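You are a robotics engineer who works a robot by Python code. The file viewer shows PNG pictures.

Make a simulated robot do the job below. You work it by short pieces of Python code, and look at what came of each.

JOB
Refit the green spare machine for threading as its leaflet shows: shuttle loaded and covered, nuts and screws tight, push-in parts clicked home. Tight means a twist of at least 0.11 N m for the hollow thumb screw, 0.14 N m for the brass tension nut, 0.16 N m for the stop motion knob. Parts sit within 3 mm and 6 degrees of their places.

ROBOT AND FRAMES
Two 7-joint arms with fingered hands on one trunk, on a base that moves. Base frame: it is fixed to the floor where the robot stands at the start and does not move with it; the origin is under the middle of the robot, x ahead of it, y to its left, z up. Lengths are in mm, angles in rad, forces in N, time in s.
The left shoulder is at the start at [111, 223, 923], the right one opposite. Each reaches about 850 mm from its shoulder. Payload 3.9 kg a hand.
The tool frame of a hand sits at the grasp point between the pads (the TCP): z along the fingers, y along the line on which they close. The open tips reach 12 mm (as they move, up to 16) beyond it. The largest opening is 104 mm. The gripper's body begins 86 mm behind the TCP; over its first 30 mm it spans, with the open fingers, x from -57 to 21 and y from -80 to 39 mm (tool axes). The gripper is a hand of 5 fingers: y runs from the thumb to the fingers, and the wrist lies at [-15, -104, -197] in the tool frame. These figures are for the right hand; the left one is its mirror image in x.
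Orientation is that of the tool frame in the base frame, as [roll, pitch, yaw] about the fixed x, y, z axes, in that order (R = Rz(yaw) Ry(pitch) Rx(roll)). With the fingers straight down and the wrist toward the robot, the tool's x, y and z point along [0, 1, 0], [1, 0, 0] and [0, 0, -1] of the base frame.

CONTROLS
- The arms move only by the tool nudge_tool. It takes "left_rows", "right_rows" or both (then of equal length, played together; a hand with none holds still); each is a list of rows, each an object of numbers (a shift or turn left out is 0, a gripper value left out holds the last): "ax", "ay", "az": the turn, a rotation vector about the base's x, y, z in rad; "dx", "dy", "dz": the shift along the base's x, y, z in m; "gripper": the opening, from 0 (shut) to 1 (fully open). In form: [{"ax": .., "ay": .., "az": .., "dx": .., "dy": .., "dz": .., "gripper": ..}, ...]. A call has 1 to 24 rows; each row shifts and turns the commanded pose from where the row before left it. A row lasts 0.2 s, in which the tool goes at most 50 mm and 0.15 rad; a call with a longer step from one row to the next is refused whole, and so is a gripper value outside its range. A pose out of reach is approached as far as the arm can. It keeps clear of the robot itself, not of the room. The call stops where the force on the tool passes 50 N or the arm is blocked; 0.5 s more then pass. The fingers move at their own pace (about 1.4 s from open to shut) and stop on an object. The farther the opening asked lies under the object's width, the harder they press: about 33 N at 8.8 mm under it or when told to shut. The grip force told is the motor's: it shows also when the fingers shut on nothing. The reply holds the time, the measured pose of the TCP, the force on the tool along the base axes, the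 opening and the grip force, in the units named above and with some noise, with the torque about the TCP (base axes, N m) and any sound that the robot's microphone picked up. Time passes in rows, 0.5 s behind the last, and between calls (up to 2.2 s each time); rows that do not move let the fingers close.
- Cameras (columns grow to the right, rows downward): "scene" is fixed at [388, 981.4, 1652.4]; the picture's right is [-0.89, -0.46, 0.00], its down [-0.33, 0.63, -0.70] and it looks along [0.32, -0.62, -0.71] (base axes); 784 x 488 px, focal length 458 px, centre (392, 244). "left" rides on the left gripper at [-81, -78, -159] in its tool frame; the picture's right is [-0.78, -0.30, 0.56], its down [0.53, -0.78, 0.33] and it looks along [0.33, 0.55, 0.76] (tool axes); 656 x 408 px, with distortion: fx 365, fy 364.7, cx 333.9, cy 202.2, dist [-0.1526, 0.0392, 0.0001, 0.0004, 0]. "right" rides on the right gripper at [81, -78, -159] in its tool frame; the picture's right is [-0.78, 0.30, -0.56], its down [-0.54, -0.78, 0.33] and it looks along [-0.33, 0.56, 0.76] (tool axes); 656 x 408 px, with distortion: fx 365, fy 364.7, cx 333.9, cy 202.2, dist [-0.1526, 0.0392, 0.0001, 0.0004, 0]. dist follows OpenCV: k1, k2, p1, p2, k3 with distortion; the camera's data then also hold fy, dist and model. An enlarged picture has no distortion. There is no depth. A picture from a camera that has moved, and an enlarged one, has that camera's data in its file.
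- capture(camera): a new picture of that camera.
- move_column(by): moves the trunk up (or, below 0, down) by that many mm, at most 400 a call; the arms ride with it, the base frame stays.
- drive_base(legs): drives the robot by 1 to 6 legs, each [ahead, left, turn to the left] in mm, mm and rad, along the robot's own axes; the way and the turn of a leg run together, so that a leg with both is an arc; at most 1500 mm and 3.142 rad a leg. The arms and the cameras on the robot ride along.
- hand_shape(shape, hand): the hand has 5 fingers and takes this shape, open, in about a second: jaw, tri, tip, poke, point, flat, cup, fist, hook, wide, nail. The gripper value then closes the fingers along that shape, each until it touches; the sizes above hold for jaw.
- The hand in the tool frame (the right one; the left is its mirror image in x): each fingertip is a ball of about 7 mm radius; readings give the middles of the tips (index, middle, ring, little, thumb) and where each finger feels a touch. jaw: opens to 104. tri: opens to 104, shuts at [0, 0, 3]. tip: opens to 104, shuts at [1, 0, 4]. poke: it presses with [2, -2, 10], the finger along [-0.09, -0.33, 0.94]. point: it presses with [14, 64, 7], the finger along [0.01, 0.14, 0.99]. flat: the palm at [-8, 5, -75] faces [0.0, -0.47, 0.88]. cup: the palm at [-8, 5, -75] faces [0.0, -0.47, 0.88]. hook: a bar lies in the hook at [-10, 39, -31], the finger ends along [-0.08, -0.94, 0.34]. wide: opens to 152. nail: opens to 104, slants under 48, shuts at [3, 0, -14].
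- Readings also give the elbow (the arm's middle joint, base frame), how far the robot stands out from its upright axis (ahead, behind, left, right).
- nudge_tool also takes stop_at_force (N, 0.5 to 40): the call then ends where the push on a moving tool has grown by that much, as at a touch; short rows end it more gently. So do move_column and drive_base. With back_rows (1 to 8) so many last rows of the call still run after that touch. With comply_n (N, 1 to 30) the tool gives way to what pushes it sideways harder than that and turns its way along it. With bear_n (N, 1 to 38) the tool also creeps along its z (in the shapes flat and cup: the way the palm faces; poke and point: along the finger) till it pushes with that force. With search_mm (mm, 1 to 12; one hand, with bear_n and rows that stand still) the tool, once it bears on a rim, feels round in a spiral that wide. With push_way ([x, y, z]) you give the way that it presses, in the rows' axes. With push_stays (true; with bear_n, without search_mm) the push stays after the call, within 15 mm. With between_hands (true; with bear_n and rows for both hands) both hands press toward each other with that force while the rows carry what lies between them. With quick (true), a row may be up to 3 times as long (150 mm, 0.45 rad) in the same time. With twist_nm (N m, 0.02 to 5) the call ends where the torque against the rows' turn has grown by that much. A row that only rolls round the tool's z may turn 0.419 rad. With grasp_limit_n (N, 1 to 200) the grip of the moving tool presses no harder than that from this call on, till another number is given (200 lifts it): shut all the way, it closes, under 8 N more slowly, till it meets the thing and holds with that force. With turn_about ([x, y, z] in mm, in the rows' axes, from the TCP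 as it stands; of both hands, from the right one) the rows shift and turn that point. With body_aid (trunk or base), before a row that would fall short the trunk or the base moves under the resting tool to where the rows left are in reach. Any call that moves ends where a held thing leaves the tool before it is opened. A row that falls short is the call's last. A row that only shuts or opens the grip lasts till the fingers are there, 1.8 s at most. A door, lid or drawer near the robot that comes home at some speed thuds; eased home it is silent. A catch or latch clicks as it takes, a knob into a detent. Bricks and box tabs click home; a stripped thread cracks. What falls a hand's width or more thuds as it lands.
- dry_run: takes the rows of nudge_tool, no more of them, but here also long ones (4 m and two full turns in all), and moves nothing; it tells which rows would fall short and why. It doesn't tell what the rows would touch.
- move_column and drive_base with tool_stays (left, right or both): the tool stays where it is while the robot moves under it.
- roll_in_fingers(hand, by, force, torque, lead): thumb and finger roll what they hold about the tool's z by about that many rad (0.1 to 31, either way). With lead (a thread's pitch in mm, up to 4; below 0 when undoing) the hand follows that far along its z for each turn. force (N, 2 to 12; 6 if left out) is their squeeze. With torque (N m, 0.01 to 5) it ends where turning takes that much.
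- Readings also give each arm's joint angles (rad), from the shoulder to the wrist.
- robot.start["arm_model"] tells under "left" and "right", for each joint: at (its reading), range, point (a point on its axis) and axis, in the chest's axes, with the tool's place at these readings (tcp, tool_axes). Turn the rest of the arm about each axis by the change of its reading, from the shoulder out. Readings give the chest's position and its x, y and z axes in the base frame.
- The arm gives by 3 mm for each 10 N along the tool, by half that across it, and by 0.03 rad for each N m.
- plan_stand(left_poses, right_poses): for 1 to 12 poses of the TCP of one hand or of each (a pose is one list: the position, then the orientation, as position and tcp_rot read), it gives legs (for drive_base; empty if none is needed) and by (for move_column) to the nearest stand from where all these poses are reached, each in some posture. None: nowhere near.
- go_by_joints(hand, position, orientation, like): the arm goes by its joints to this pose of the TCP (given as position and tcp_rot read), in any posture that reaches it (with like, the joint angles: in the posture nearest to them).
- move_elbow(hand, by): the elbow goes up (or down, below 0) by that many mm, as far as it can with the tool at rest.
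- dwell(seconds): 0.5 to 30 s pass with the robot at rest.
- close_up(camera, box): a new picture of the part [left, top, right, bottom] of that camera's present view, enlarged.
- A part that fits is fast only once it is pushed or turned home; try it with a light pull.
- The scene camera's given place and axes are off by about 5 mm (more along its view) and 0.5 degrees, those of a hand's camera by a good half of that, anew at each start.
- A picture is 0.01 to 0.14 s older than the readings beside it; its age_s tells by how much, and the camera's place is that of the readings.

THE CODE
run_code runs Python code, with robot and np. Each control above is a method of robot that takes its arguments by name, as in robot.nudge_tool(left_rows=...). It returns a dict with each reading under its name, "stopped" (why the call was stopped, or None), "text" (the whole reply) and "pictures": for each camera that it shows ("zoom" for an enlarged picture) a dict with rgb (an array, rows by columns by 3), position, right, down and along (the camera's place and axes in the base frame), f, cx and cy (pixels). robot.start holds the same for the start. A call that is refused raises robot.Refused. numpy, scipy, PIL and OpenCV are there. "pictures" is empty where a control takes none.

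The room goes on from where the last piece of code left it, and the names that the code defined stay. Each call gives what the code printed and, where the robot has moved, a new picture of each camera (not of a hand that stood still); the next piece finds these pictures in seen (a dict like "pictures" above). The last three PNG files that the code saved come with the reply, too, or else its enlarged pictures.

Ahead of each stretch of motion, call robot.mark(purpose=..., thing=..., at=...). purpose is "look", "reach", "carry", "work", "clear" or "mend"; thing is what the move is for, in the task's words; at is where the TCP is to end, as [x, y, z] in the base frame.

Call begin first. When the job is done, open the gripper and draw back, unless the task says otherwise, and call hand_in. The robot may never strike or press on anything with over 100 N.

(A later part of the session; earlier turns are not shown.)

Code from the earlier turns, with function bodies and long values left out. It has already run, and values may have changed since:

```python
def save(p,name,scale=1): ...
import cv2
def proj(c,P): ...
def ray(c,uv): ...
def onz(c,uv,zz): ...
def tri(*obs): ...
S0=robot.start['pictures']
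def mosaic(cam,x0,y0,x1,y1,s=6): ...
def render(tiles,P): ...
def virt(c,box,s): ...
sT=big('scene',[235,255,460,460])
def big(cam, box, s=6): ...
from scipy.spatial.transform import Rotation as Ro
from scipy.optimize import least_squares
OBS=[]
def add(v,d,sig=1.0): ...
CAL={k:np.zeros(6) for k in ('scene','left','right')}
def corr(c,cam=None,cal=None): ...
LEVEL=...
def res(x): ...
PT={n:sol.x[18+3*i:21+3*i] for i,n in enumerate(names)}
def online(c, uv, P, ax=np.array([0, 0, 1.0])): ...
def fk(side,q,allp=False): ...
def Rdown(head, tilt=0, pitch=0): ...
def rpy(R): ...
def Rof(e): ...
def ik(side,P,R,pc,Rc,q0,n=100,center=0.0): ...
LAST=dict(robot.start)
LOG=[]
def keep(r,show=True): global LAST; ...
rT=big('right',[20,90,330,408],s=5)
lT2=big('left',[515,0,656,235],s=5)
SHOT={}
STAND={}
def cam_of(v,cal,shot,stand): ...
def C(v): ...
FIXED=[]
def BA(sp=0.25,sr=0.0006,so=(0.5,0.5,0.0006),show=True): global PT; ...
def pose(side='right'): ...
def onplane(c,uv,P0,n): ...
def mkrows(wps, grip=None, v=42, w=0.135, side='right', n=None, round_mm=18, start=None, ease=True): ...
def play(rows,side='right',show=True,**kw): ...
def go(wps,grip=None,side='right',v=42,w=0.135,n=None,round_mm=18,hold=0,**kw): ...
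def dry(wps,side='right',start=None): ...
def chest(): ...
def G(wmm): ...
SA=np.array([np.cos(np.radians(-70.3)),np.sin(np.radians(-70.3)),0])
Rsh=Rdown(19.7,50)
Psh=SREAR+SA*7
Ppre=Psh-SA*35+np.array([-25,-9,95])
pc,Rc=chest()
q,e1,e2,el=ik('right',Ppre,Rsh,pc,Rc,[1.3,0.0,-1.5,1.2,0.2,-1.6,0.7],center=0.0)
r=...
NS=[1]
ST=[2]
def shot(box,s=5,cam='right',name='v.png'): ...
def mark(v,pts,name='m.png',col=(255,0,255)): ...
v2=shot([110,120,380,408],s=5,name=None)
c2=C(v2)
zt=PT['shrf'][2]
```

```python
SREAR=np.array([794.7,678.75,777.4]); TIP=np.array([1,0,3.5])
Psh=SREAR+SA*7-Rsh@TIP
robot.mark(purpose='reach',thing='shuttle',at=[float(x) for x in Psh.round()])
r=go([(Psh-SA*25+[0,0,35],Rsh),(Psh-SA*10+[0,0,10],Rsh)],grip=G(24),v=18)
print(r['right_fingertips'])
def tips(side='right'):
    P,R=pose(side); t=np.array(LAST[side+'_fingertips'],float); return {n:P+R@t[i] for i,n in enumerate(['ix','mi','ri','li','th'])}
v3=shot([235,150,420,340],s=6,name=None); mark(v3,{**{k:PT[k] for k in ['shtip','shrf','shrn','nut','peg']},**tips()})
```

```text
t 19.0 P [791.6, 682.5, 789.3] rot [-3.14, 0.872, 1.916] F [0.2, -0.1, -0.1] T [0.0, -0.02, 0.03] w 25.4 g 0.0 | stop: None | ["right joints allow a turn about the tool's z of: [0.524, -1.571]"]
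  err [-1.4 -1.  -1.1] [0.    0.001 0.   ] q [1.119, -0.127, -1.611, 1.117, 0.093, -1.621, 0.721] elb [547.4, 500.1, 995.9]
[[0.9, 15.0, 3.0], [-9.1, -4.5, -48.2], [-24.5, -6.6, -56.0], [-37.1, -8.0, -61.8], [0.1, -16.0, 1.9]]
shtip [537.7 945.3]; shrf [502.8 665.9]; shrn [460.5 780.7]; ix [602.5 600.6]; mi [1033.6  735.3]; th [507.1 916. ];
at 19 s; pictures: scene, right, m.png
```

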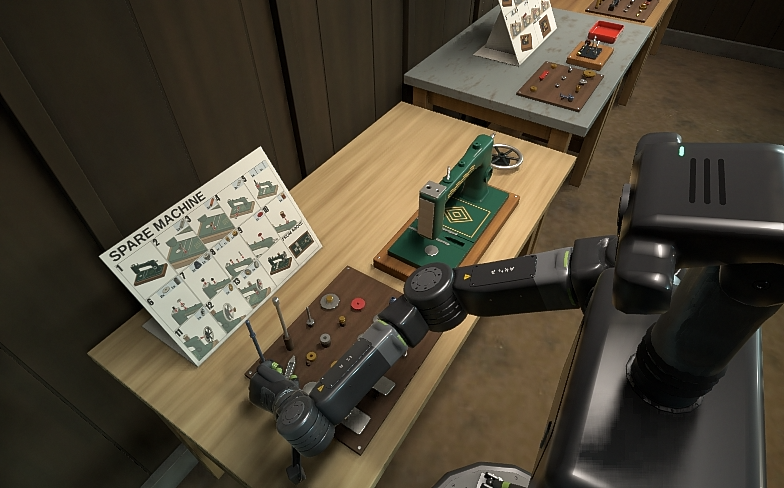

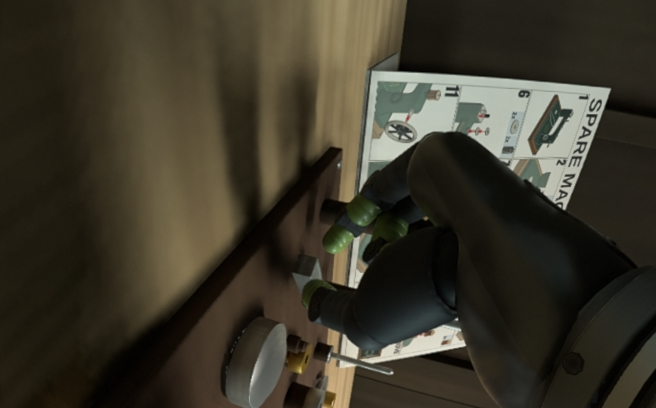

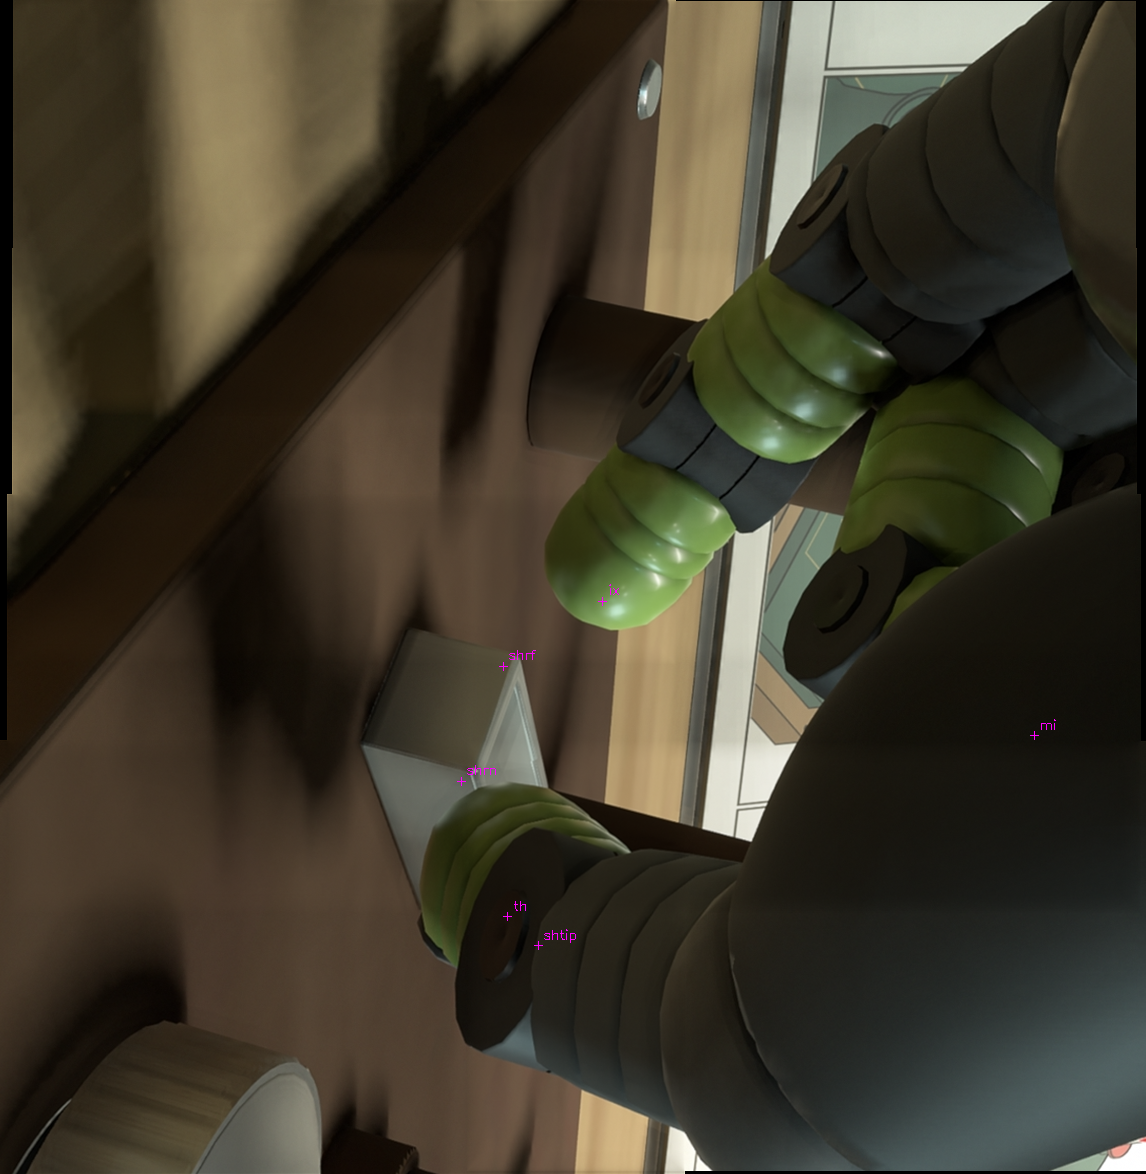

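```python
def campose(v):
    R=np.stack([v['right'],v['down'],v['along']],1); U,_,Vt=np.linalg.svd(R); return v['position'],U@Vt
for v in (v2,v3):
    p,Rk=campose(v); P,R=v['tool']; print((R.T@(p-P)).round(2),(R.T@Rk).round(4).tolist())
v4=shot([235,150,420,340],s=6,name=None); print(v4['position']-v3['position'],v4['along']-v3['along'])
r=keep(robot.dwell(seconds=0.5)); print(r['right_fingertips'])
v4=shot([235,150,420,340],s=6,name=None); print(v4['position']-v3['position'],v4['along']-v3['along'])
mark(v4,{**{k:PT[k] for k in ['shtip','shrf','shrn','nut','peg','tbl']},**tips()})
```

```text
[  82.2   -79.29 -159.56] [[-0.7757, -0.5355, -0.3338], [0.2966, -0.7763, 0.5562], [-0.557, 0.3325, 0.761]]
[  80.84  -76.81 -160.29] [[-0.7745, -0.5358, -0.3364], [0.2951, -0.7763, 0.557], [-0.5596, 0.3321, 0.7593]]
[0. 0. 0.] [0. 0. 0.]
t 19.5 P [792.8, 683.1, 790.1] rot [-3.14, 0.872, 1.916] F [-1.0, 0.2, -0.3] T [0.01, -0.01, -0.02] w 22.7 g 0.0 | stop: None | []
[[0.5, 18.7, 4.8], [-8.4, -3.8, -46.1], [-25.0, -7.9, -55.0], [-37.1, -8.0, -61.8], [-0.3, -19.8, 2.4]]
[-0.9  0.2  0.4] [ 0.0004  0.0006 -0.0004]
shtip [537.1 941. ]; shrf [502.3 661.6]; shrn [460.1 775.7]; tbl [638.8  94.8]; ix [618.  559.1]; mi [1019.   706.9]; th [506.4 942. ];
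at 19 s; pictures: scene, m.png
```

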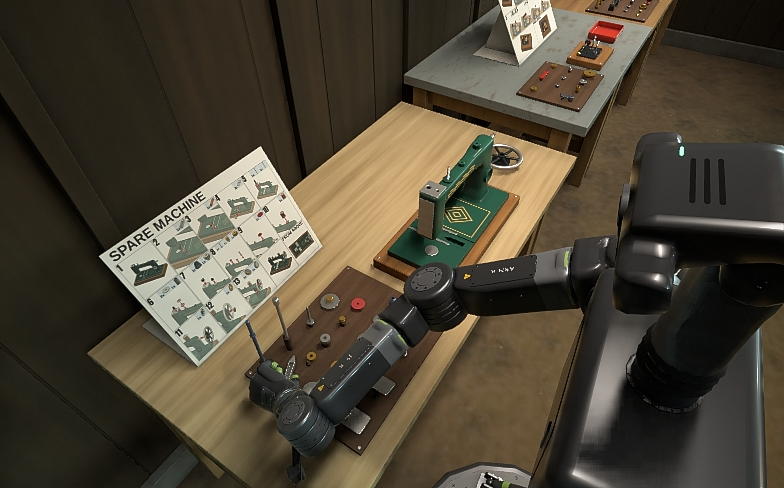

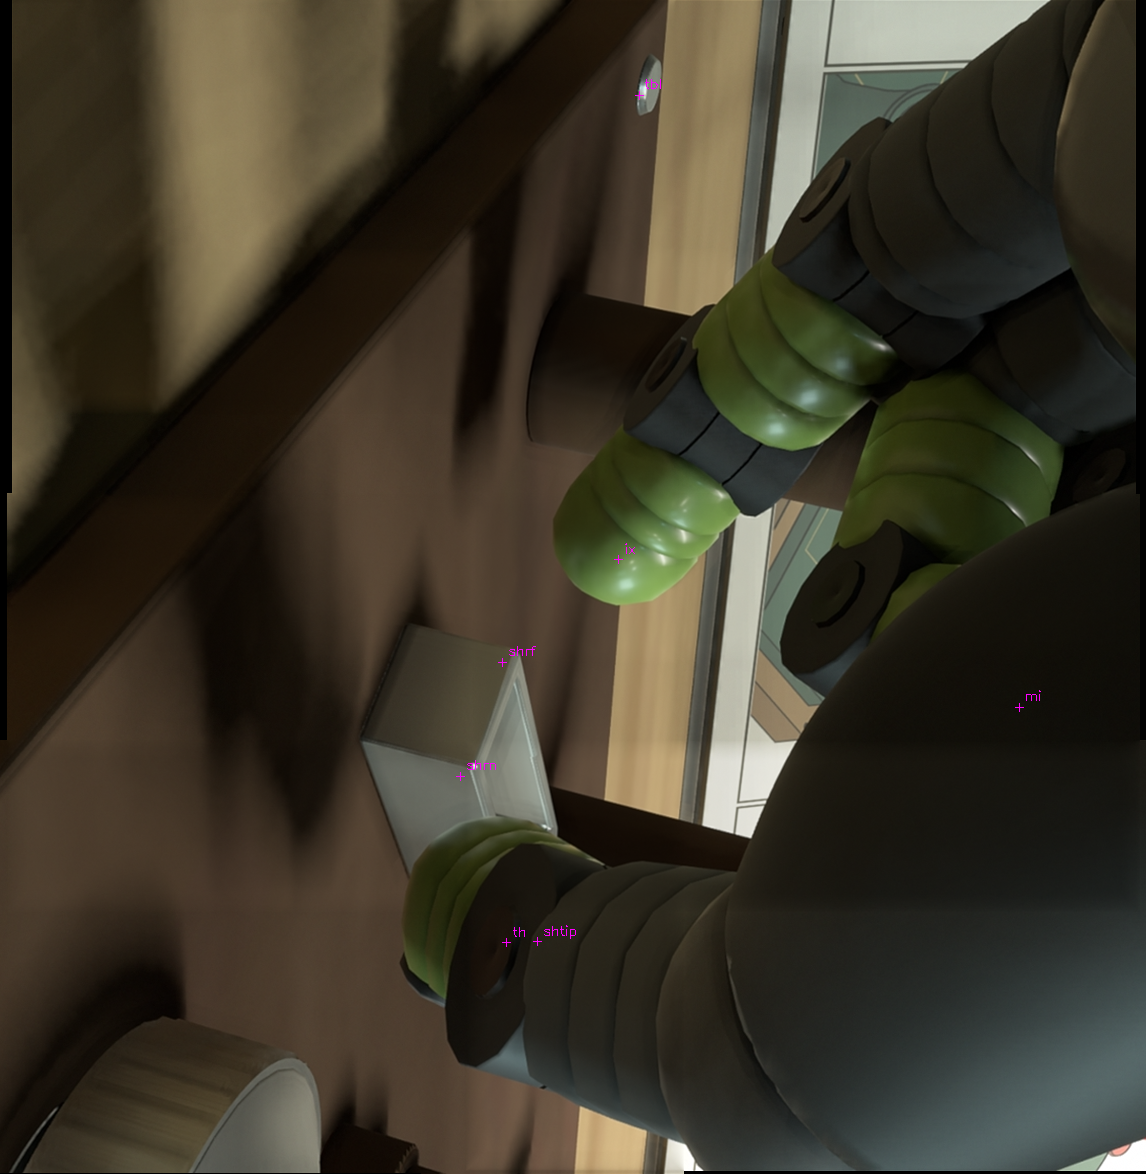

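```python
add(v4,dict(shrf=(517,651),shrn=(473,767),tbl=(651,85),shbn=(360,738),shbf=(411,624)),sig=2)
add(v2,dict(shbn=(572,564),shbf=(617,496)),sig=1.5)
add(lT2,dict(shbn=(356,663),shbf=(317,651)),sig=1.5)
BA()
for n in ['shtip','shrf','shrn','shbn','shbf','tbl','tfl','pfl','pfr','ptip','gfl','hsm']: print(n,PT[n].round(1))
print(robot.capture(camera='right')['pictures']['right']['position']-v4['position'])
```

```text
scene [ 3.6431  2.053   8.087  -0.009  -0.0096  0.0027]
left [-2.2629 -2.8651 -3.76   -0.0033 -0.0062  0.0003]
right [-2.8311 -0.3239  0.3803 -0.0007  0.0035 -0.0013]
 shot l1 [ 0.1535 -0.09    0.0618  0.0001  0.0003 -0.0002]
 shot left0 [-0.1777  0.0643 -0.0792 -0.0002 -0.0003  0.0002]
 shot r1 [-0.0141 -0.0596 -0.1778  0.0002 -0.0004 -0.0001]
 shot r2 [ 0.3737 -0.3961  0.0198  0.0003  0.0006  0.0002]
 shot r5 [-0.4036  0.3606 -0.0046 -0.0004 -0.0004 -0.    ]
 shot right0 [ 0.0042  0.0748  0.1621 -0.0001  0.0003 -0.0001]
 stand 0 [-0.0589  0.1718 -0.    ]
 stand 1 [ 0.0347 -0.1654  0.0002]
 stand 2 [ 0.069   0.0202 -0.0002]
rms 0.53 worst [('left0', 'hfr', [-2.5, -0.3]), ('scene0', 'hbl', [0.1, -2.5]), ('left0', 'hfl', [-1.1, -2.2]), ('scene0', 'hfl', [1.7, 0.3])]
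shtip [812.7 628.5 779.1]
shrf [800.  681.6 779.2]
shrn [789.2 677.2 779.1]
shbn [789.3 677.  768.1]
shbf [799.9 681.7 768.9]
tbl [875.7 700.3 768.4]
tfl [594.8 726.8 768.4]
pfl [603.9 193.8 806.8]
pfr [602.6 179.8 806.8]
ptip [661.2 181.2 806.8]
gfl [595.7 154.5 810.1]
hsm [ 663.9  243.4 1003.1]
[0. 0. 0.]
at 19 s; pictures: none, as the robot has not moved
```

```python
PAIRS=[]
for v in (v2,v3,v4):
    p,Rk=campose(v); P,R=v['tool']; PAIRS.append((R.T@(p-P),R.T@Rk))
p,Rk=campose(S0['right']); R=Rof(robot.start['right_tcp_rot']); PAIRS.append((R.T@(p-robot.start['right_position']),R.T@Rk))
for lg in LOG[2:3]:
    p,Rk=campose(rT); R=Rof(lg['right_tcp_rot']); PAIRS.append((R.T@(p-lg['right_position']),R.T@Rk))
print(np.array([a for a,b in PAIRS]).round(1))
CP=np.array([81.,-78,-159.3]); CR=Ro.from_matrix(np.array([b for a,b in PAIRS])).mean().as_matrix(); print(CR.round(4))
def tool_of(c):
    p,Rk=campose(c); R=Rk@CR.T; return p-R@CP,R
def pose(side='right'):
    if side!='right': return np.array(LAST[side+'_position'],float),Rof(LAST[side+'_tcp_rot'])
    return tool_of(robot.capture(camera='right')['pictures']['right'])
def tcam(v):
    # the view's camera in the tool frame
    P,R=tool_of(v); c=corr(v,'right'); o=dict(c); o['position']=R.T@(c['position']-P)
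    for k in('right','down','along'): o[k]=R.T@c[k]
    return o
def wtool(v):
    # tool pose in the frame of the measured points
    c=C(v); t=tcam(v); p,Rk=campose(c); pt,Rt=campose(t); R=Rk@Rt.T; return p-R@pt,R
print(pose()[0].round(1),wtool(v4)[0].round(1))
t4=tcam(v4); print(proj(t4,[0.6,19,3.5]),proj(t4,[0,-19,2.4]))
print('ix on x=0.6',onplane(t4,(623,534),np.array([0.6,0,0]),np.array([1.,0,0])).round(1))
for n,uv,x in [('iDIP',(668,362),9),('iPIP',(826,188),11),('mDIP',(838,593),-2),('mPIP',(1100,478),-2),('tIP',(500,950),9)]: print(n,onplane(t4,uv,np.array([x,0,0]),np.array([1.,0,0])).round(1))
a=robot.close_up(camera='scene',box=[215,325,345,406])
```

```text
[[  82.2  -79.3 -159.6]
 [  80.8  -76.8 -160.3]
 [  81.4  -78.9 -160.3]
 [  80.6  -77.8 -159.2]
 [  80.2  -79.7 -158.8]]
[[-0.775  -0.5356 -0.3353]
 [ 0.2959 -0.7765  0.5563]
 [-0.5583  0.332   0.7603]]
[791.8 683.9 790.7] [791.6 683.4 790.3]
[637.58298899 553.37545841] [518.89801349 934.94955359]
ix on x=0.6 [ 0.6 22.5  7.7]
iDIP [ 9.  32.2 -6.1]
iPIP [ 11.   41.2 -27.9]
mDIP [ -2.    7.7 -27. ]
mPIP [ -2.    9.4 -55.4]
tIP [  9.  -26.4 -12.8]
at 19 s; pictures: 163_zoom.png
```

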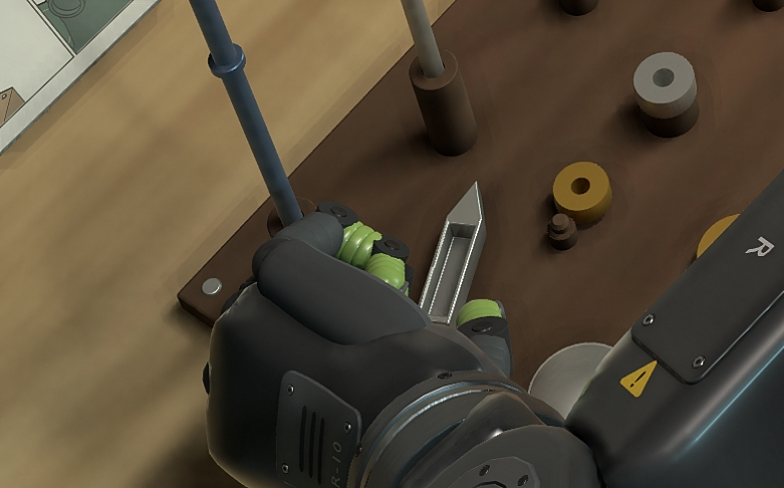

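```python
TOOLOBS=[(v4,np.array([0.6,19,3.5]),np.array([623,534.]),5.0)]
import inspect
def BA(sp=0.4,sr=0.0008,so=(0.5,0.5,0.0006),show=True):
    global PT
    cnt={}
    for o in OBS: cnt[o[1]]=cnt.get(o[1],0)+1
    obs=[o for o in OBS if cnt[o[1]]>1]
    names=sorted({o[1] for o in obs}); views=list({id(o[0]):o[0] for o in obs}.values())
    shots=sorted({v['shot'] for v in views if v['cam']!='scene'}); stands=sorted({v['stand'] for v in views if v['cam']!='scene'})
    vi={id(v):[i for i,o in enumerate(obs) if o[0] is v] for v in views}
    ni=np.array([names.index(o[1]) for o in obs]); UV=np.array([o[2] for o in obs]); SG=np.array([o[3] for o in obs])
    n1=18; n2=n1+6*len(shots); n3=n2+3*len(stands)
    TO=[(v,tool_of(v)[0]+tool_of(v)[1]@p,uv,s) for v,p,uv,s in TOOLOBS]
    def un(x): return {k:x[6*i:6*i+6] for i,k in enumerate(CAL)},{k:x[n1+6*i:n1+6*i+6] for i,k in enumerate(shots)},{k:x[n2+3*i:n2+3*i+3] for i,k in enumerate(stands)},x[n3:].reshape(-1,3)
    def res(x):
        cal,sh,stn,P=un(x); r0=np.zeros((len(obs),2))
        for v in views:
            c=cam_of(v,cal,sh.get(v['shot']),stn.get(v['stand'])); I=vi[id(v)]
            r0[I]=(proj(c,P[ni[I]])-UV[I])/SG[I,None]
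        r=[r0.ravel(),cal['scene']/np.array([4,4,7,.007,.007,.007])]
        for k in('left','right'): r.append(cal[k]/np.array([2.5,2.5,3.5,.005,.005,.005]))
        for k in shots: r.append(sh[k]/np.array([sp]*3+[sr]*3))
        for k in stands: r.append(stn[k]/np.array(so))
        for L in LEVEL:
            zs=np.array([P[names.index(n),2] for n in L if n in names]); r.append((zs-zs.mean())/0.15)
        for n,ax,val,sg in FIXED: r.append([(P[names.index(n),ax]-val)/sg])
        for v,p,uv,s in TO: r.append((proj(corr(v,cal=cal['right']),p)-uv)/s)
        return np.concatenate(r)
    x0=np.concatenate([CAL[k] for k in CAL]+[SHOT.get(k,np.zeros(6)) for k in shots]+[STAND.get(k,np.zeros(3)) for k in stands]+[PT[n] if n in PT else tri(*[(C(o[0]),o[2]) for o in obs if o[1]==n])[0] for n in names])
    sol=least_squares(res,x0,x_scale='jac',loss='soft_l1',f_scale=2,max_nfev=30)
    cal,sh,stn,P=un(sol.x); CAL.update(cal); SHOT.update(sh); STAND.update(stn); PT={**PT,**{n:P[i] for i,n in enumerate(names)}}
    e=sol.fun[:2*len(obs)].reshape(-1,2)
    if show:
        for k in CAL: print(k,CAL[k].round(4))
        for k in shots: print(' shot',k,SHOT[k].round(4))
        for k in stands: print(' stand',k,STAND[k].round(4))
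    print('rms',np.sqrt(np.mean(e**2)).round(2),'worst',[(obs[i][0]['shot'],obs[i][1],e[i].round(1).tolist()) for i in np.argsort(-np.linalg.norm(e,axis=1))[:4]])
BA()
print(proj(tcam(v4),[0.6,19,3.5]))
for n in ['shtip','shrf','shrn','shbn','tbl']: print(n,PT[n].round(1))
off=wtool(v4)[0]-tool_of(v4)[0]; print('off',off)
SREAR=(PT['shrf']+PT['shrn'])/2; TIP=np.array([0.6,-0.3,3.3])
Psh=SREAR+[0,0,-1.8]+SA*7-Rsh@TIP-off; print(Psh,pose()[0])
```

```text
scene [ 5.3536  0.8904  6.8104 -0.0093 -0.0095  0.0026]
left [-1.8695 -2.4444 -6.2719 -0.0034 -0.0064  0.0004]
right [-1.5593  1.2385 -1.3322 -0.0005  0.0029 -0.0012]
 shot l1 [ 0.2241 -0.1365  0.1149  0.0001  0.0002 -0.0003]
 shot left0 [-0.2761  0.079  -0.179  -0.0002 -0.0004  0.0003]
 shot r1 [ 0.0018 -0.1494 -0.3619  0.0003 -0.0004 -0.    ]
 shot r2 [ 0.3604 -0.3974  0.0238  0.0002  0.0006  0.0001]
 shot r5 [-0.5637  0.4301  0.0679 -0.0004 -0.0005 -0.    ]
 shot right0 [-0.0555  0.0656  0.2409  0.      0.0002 -0.    ]
 stand 0 [-0.0327  0.1825  0.    ]
 stand 1 [ 0.0565 -0.0181  0.0001]
 stand 2 [ 0.0325 -0.1197 -0.0002]
rms 0.52 worst [('scene0', 'hbl', [0.0, -2.5]), ('left0', 'hfr', [-2.4, -0.3]), ('left0', 'hfl', [-1.0, -2.1]), ('scene0', 'hfl', [1.6, 0.4])]
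[625.22408732 535.32464596]
shtip [810.9 627.9 780.7]
shrf [798.2 681.  780.9]
shrn [787.4 676.7 780.7]
shbn [787.5 676.4 769.7]
tbl [874.  699.7 770. ]
off [-0.31911516 -0.73666944 -0.53464155]
[795.04301692 675.11264758 782.10275238] [791.82144134 683.87856579 790.6530598 ]
at 19 s; pictures: none, as the robot has not moved
```

```python
r=go([(Psh,Rsh)],v=6,stop_at_force=5)
r=play([{'gripper':0.0}],grasp_limit_n=14); print(r['right_fingertips']); print([l for l in r['text'].split('\n') if 'touch' in l or 'feel' in l])
v5=shot([250,190,380,330],s=6,name=None); mark(v5,{**{k:PT[k] for k in ['shtip','shrf','shrn','shbn','shbf']}})
```

```text
t 20.6 P [797.6, 676.0, 780.0] rot [-3.14, 0.872, 1.916] F [0.1, -0.2, -0.5] T [-0.03, 0.02, 0.01] w 22.7 g 0.1 | stop: None | ["right joints allow a turn about the tool's z of: [0.524, -1.571]"]
  err [-0.3  0.  -0.9] [0.001 0.001 0.001] q [1.108, -0.11, -1.616, 1.11, 0.084, -1.597, 0.728] elb [548.5, 492.1, 991.6]
t 21.7 P [797.6, 675.9, 780.1] rot [-3.14, 0.872, 1.916] F [-0.1, -0.4, -0.6] T [0.02, -0.01, -0.01] w 7.6 g 14.1 | stop: None | ["right joints allow a turn about the tool's z of: [0.524, -1.571]"]
[[0.4, 10.2, 4.1], [-9.8, -3.9, -48.8], [-24.5, -7.4, -56.2], [-36.7, -8.1, -64.1], [-0.4, -10.6, 2.8]]
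['right_touch: [[0.8, 6.0, 4.1], -, -, -, [0.1, -6.6, 2.6]]']
shtip [522.5 681.6]; shrf [502.9 385.6]; shrn [460.6 505.3]; shbn [340.3 475.4]; shbf [391.7 358.5];
at 22 s; pictures: scene, right, m.png
```

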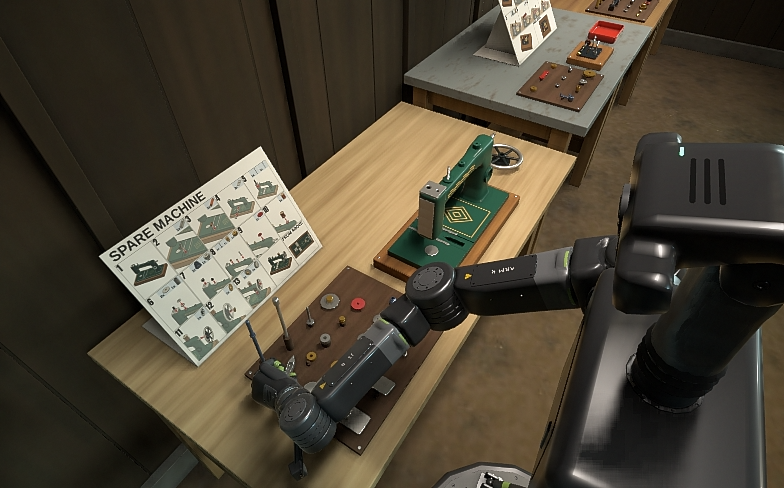

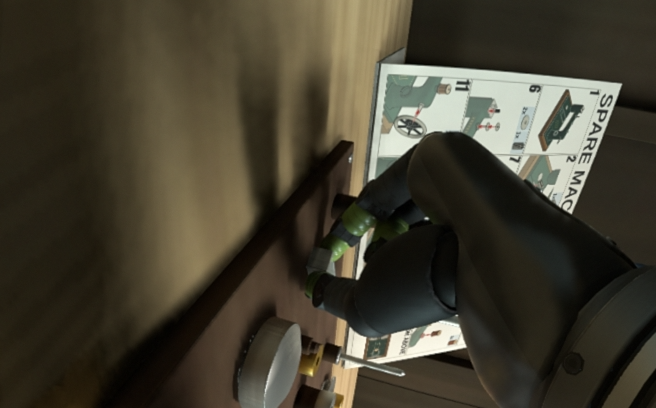

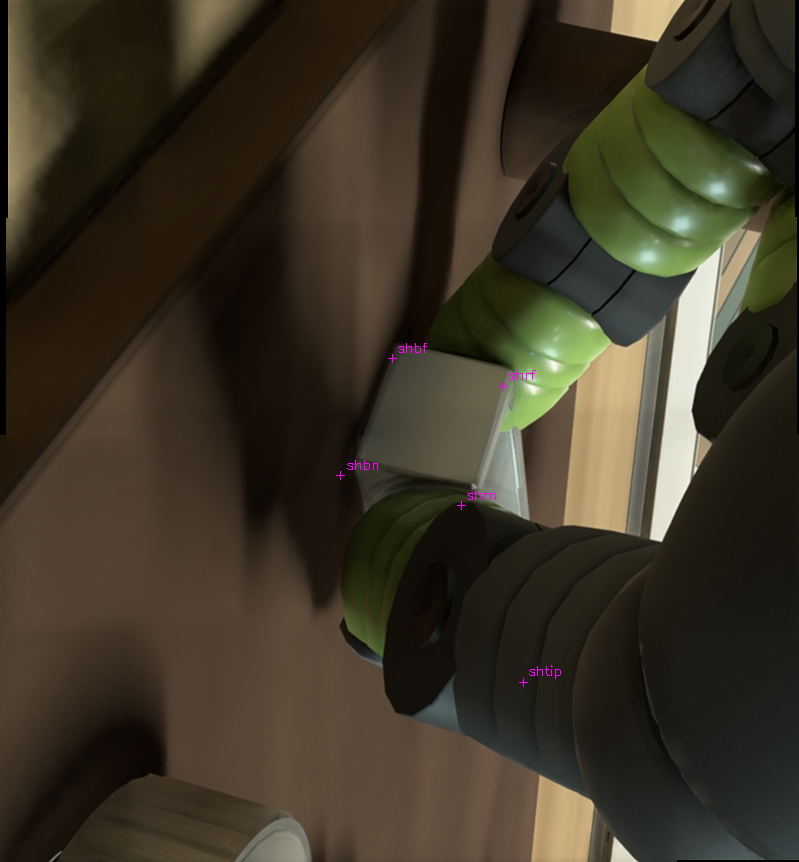

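```python
Pw,Rw=tool_of(v5); Pw=Pw+off
SH_T={k:Rw.T@(PT[k]-Pw) for k in ['shtip','shrf','shrn','shbn','shbf']}
robot.mark(purpose='carry',thing='shuttle',at=[610,187,815])
r=go([(Psh+[-3,0,25],Rsh),(Psh+[-50,-15,85],Rsh)],v=25); print([l for l in r['text'].split('\n') if 'touch' in l])
def markt(v,pts,name='m.png',col=(255,0,255),scale=1):
    im=v['rgb'].copy(); c=tcam(v)
    for k,P in pts.items():
        u=proj(c,P); cv2.drawMarker(im,(int(round(u[0])),int(round(u[1]))),col,cv2.MARKER_CROSS,9,1); cv2.putText(im,k,(int(u[0])+6,int(u[1])-6),0,0.45,col,1); print(k,u.round(1),end='; ')
    save(im,name,scale)
v6=shot([270,215,380,310],s=6,name=None); markt(v6,SH_T)
s6=big('scene',[240,310,370,391]); P,R=pose(); mark(s6,{k:P+R@p for k,p in SH_T.items()},'s.png')
```

```text
t 23.4 P [743.8, 660.1, 868.2] rot [3.139, 0.873, 1.914] F [0.3, -0.7, -0.2] T [0.03, 0.03, -0.02] w 5.8 g 13.9 | stop: None | ["right joints allow a turn about the tool's z of: [0.873, -2.094]"]
  err [-0.2  0.7  0.3] [0.002 0.001 0.001] q [1.192, 0.01, -1.552, 1.536, 0.141, -1.906, 0.684] elb [565.2, 456.5, 1015.2]
['right_touch: [[1.5, 5.4, 3.4], -, -, -, [1.7, -5.5, 2.4]]']
shtip [401.6 526. ]; shrf [383.3 228.8]; shrn [341.3 348.4]; shbn [220.8 318.6]; shbf [272.  201.8]; shtip [429.5 164. ]; shrf [366.8 308.2]; shrn [403.1 311.5]; shbn [408.2 328.3]; shbf [371.8 325. ];
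at 23 s; pictures: scene, right, m.png, s.png
```

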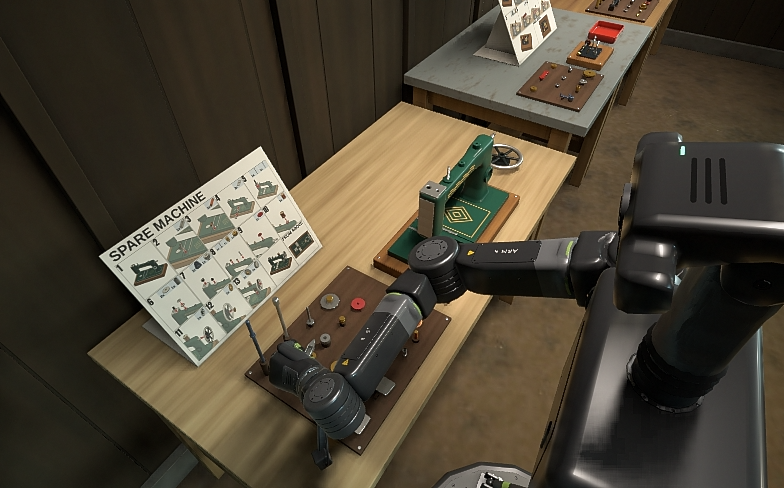

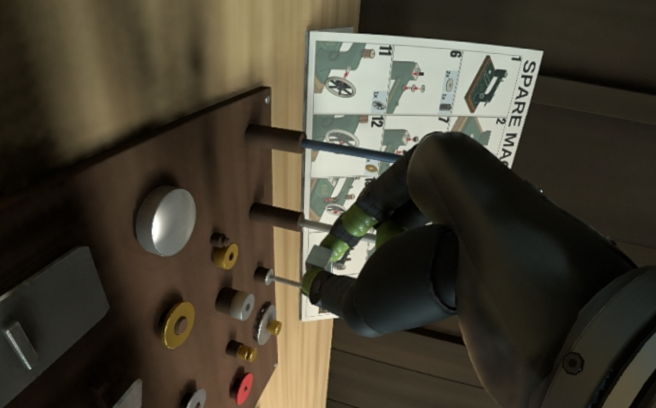

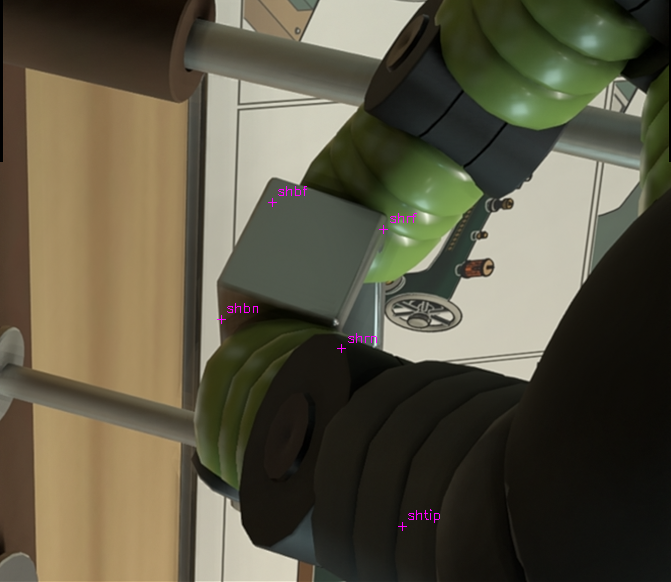

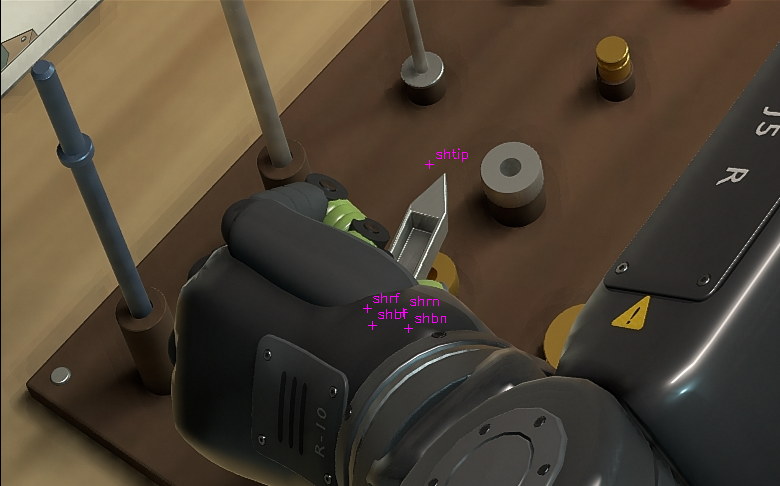

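```python
Rpl=Rdown(84.5,50)
wp=[([690,480,875],Rdown(35,50)),([600,300,865],Rdown(62,50)),([592,189,845],Rpl)]
dry(wp)
pc,Rc=chest(); q=LAST['right_joint angles']; P,R=pose()
for row in mkrows(wp):
    P=P+1000*np.array([row['dx'],row['dy'],row['dz']]); R=Ro.from_rotvec([row['ax'],row['ay'],row['az']]).as_matrix()@R
    q,e1,e2,el=ik('right',P,R,pc,Rc,q); print(P.round(),q.round(2),round(e1,1),el.round(),(P+R@CP).round())
```

```text
every row is in reach
right fingertips at the last pose, as now bent (base frame): [[597.0, 199.0, 841.0], [554.0, 190.0, 889.0], [558.0, 188.0, 906.0], [562.0, 185.0, 918.0], [593.0, 177.0, 841.0]]
[740. 645. 868.] [ 1.19  0.07 -1.56  1.61  0.14 -1.91  0.68] 0.0 [ 564.  437. 1015.] [605. 779. 909.]
[730. 613. 869.] [ 1.19  0.19 -1.57  1.77  0.14 -1.9   0.67] 0.0 [ 561.  398. 1015.] [589. 741. 910.]
[718. 574. 871.] [ 1.19  0.34 -1.59  1.94  0.13 -1.87  0.66] 0.0 [ 552.  349. 1019.] [570. 693. 912.]
[706. 534. 873.] [ 1.19  0.5  -1.61  2.09  0.11 -1.81  0.64] 0.0 [ 535.  301. 1027.] [551. 645. 913.]
[694. 495. 874.] [ 1.19  0.67 -1.64  2.21  0.09 -1.71  0.62] 0.0 [ 510.  253. 1039.] [533. 596. 915.]
[678. 457. 874.] [ 1.19  0.86 -1.68  2.33  0.04 -1.57  0.6 ] 0.0 [ 473.  205. 1055.] [509. 545. 914.]
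[660. 420. 872.] [ 1.19  1.08 -1.73  2.41 -0.03 -1.35  0.56] 0.0 [ 421.  161. 1077.] [483. 491. 912.]
[641. 383. 870.] [ 1.18  1.31 -1.77  2.45 -0.11 -1.09  0.53] 0.0 [ 358.  129. 1104.] [458. 437. 910.]
[623. 346. 868.] [ 1.17  1.53 -1.8   2.45 -0.2  -0.78  0.51] 0.0 [ 293.  114. 1134.] [436. 382. 908.]
[606. 309. 865.] [ 1.17  1.71 -1.83  2.39 -0.32 -0.46  0.55] 0.0 [ 239.  113. 1160.] [416. 326. 905.]
[598. 272. 860.] [ 1.33  1.83 -1.96  2.25 -0.54 -0.11  0.67] 0.0 [ 199.  119. 1165.] [407. 265. 900.]
[595. 234. 853.] [ 1.71  1.93 -2.2   2.07 -0.66  0.27  0.67] 0.0 [ 167.  128. 1133.] [407. 203. 893.]
[593. 204. 848.] [ 1.86  1.95 -2.28  1.9  -0.61  0.53  0.54] 0.0 [ 164.  131. 1115.] [409. 153. 888.]
[592. 189. 845.] [ 1.91  1.94 -2.3   1.82 -0.58  0.65  0.47] 0.0 [ 168.  130. 1110.] [411. 128. 885.]
at 23 s; pictures: scene
```

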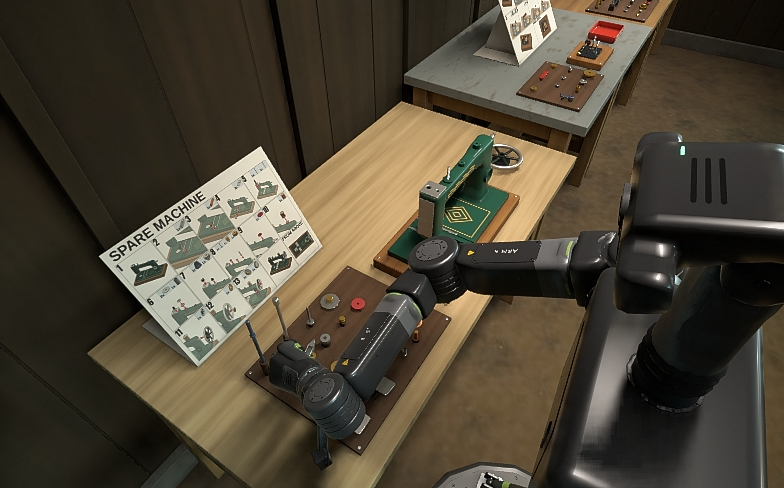

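```python
wp=[([685,480,875],Rdown(35,50)),([590,300,862],Rdown(62,50)),([588,190,842],Rpl)]
r=go(wp,v=36); print([l for l in r['text'].split('\n') if 'touch' in l])
r=keep(robot.dwell(seconds=0.5),False)
v7=shot([200,130,400,380],s=6,name=None); P,R=pose(); mark(v7,{**{k:PT[k] for k in ['pfl','pfr','ptip','npl','gfl','bfl','hfl','hfr','dl','sfl','bbl','gbl']},**{k:P+R@p for k,p in SH_T.items()}})
s7=big('scene',[410,195,500,270]); mark(s7,{**{k:PT[k] for k in ['pfl','pfr','ptip']},**{k:P+R@p for k,p in SH_T.items()}},'s.png')
```

```text
t 27.3 P [588.4, 187.9, 842.5] rot [-3.139, 0.879, 3.044] F [0.1, 0.4, 0.3] T [-0.04, -0.02, 0.01] w 6.8 g 14.3 | stop: None | ["right joints allow a turn about the tool's z of: [1.222, -2.618]"]
  err [-0.9 -2.8 -0.3] [-0.002 -0.005 -0.003] q [1.953, 1.969, -2.334, 1.819, -0.609, 0.658, 0.478] elb [164.7, 132.1, 1103.4]
['right_touch: [[4.3, 6.1, 4.0], -, -, -, [4.7, -5.8, 3.2]]']
pfl [512.1 752.9]; pfr [455.2 880. ]; ptip [ 582.5 1041.1]; npl [781.1 617.1]; gfl [ 361.2 1132.8]; dl [ 442.7 1544.5]; bbl [923.7 618.8]; gbl [ 613.7 1481.8]; shtip [ 864.3 1046.8]; shrf [846.  749.5]; shrn [804.1 869. ]; shbn [683.7 839.2]; shbf [734.8 722.5]; pfl [315.9 311.8]; pfr [330.9 291.5]; ptip [201.7 248.8]; shtip [255.2 209.1]; shrf [366.1 268.6]; shrn [377.8 251.4]; shbn [373.9 269.8]; shbf [363.2 286.2];
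at 28 s; pictures: scene, right, m.png, s.png
```

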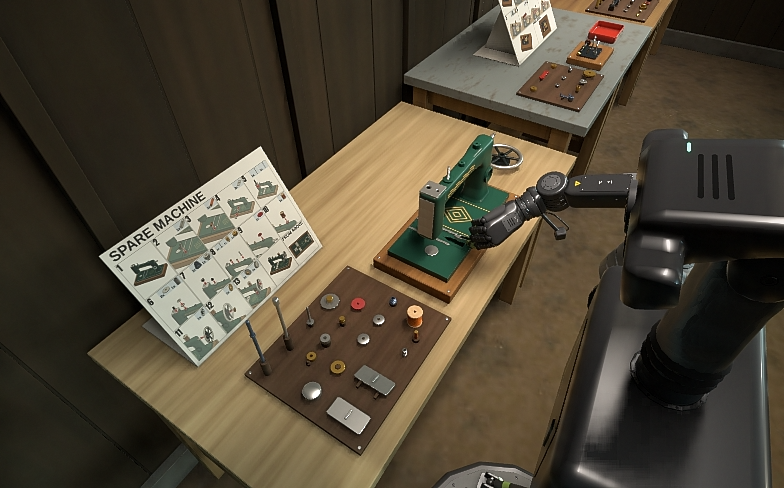

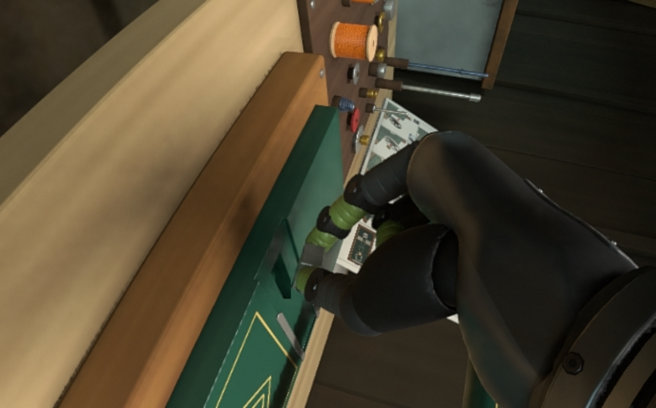

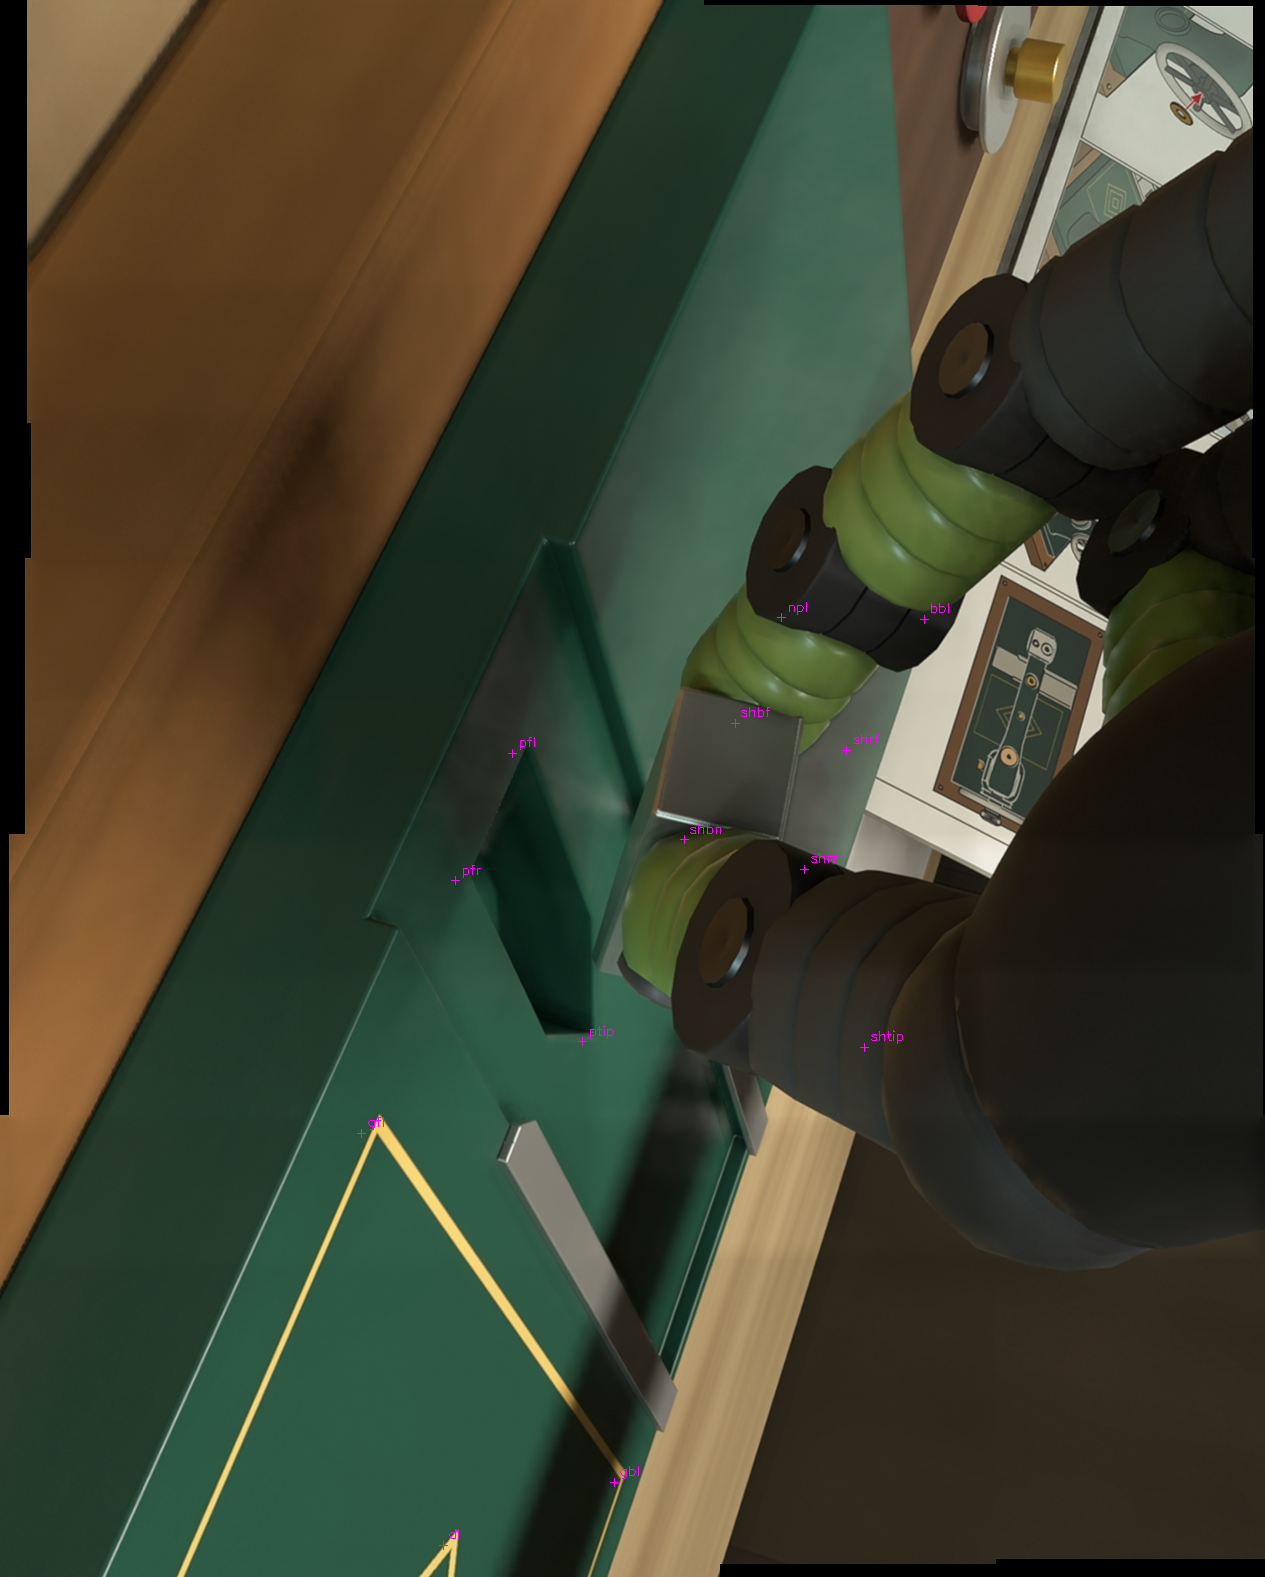

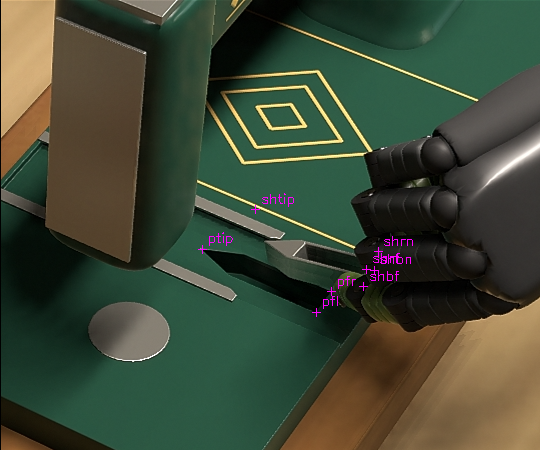

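```python
def crop(v,box,s,name='c.png',pts=None,lines=None,cam=None,step=20,gamma=1.0):
    x0,y0,x1,y1=box; im=cv2.resize(v['rgb'][y0:y1,x0:x1],None,fx=s,fy=s,interpolation=cv2.INTER_CUBIC)
    if gamma!=1: im=(255*(im/255.)**gamma).astype(np.uint8)
    T=lambda u:((np.asarray(u)-[x0,y0]+0.5)*s-0.5)
    for x in range(-(-x0//step)*step,x1,step):
        X=int(round(T([x,0])[0])); cv2.line(im,(X,0),(X,7),(255,255,0),1); cv2.putText(im,str(x),(X-12,19),0,0.38,(255,255,0),1)
    for y in range(-(-y0//step)*step,y1,step):
        Y=int(round(T([0,y])[1])); cv2.line(im,(0,Y),(7,Y),(255,255,0),1); cv2.putText(im,str(y),(9,Y+4),0,0.38,(255,255,0),1)
    c=cam or C(v)
    for k,P in (pts or {}).items():
        u=T(proj(c,P)); cv2.drawMarker(im,(int(round(u[0])),int(round(u[1]))),(255,0,255),cv2.MARKER_CROSS,9,1); cv2.putText(im,k,(int(u[0])+6,int(u[1])-6),0,0.4,(255,0,255),1)
    for L in (lines or []):
        u=(T(proj(c,np.array(L)))*16).round().astype(np.int32); cv2.polylines(im,[u],False,(255,0,255),1,cv2.LINE_AA,4)
    save(im,name); return im
crop(s7,[180,190,400,340],5,'c1.png',gamma=0.7)
crop(v7,[440,660,860,1060],2.5,'c2.png',gamma=0.7);
```

```text
at 28 s; pictures: c1.png, c2.png
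```

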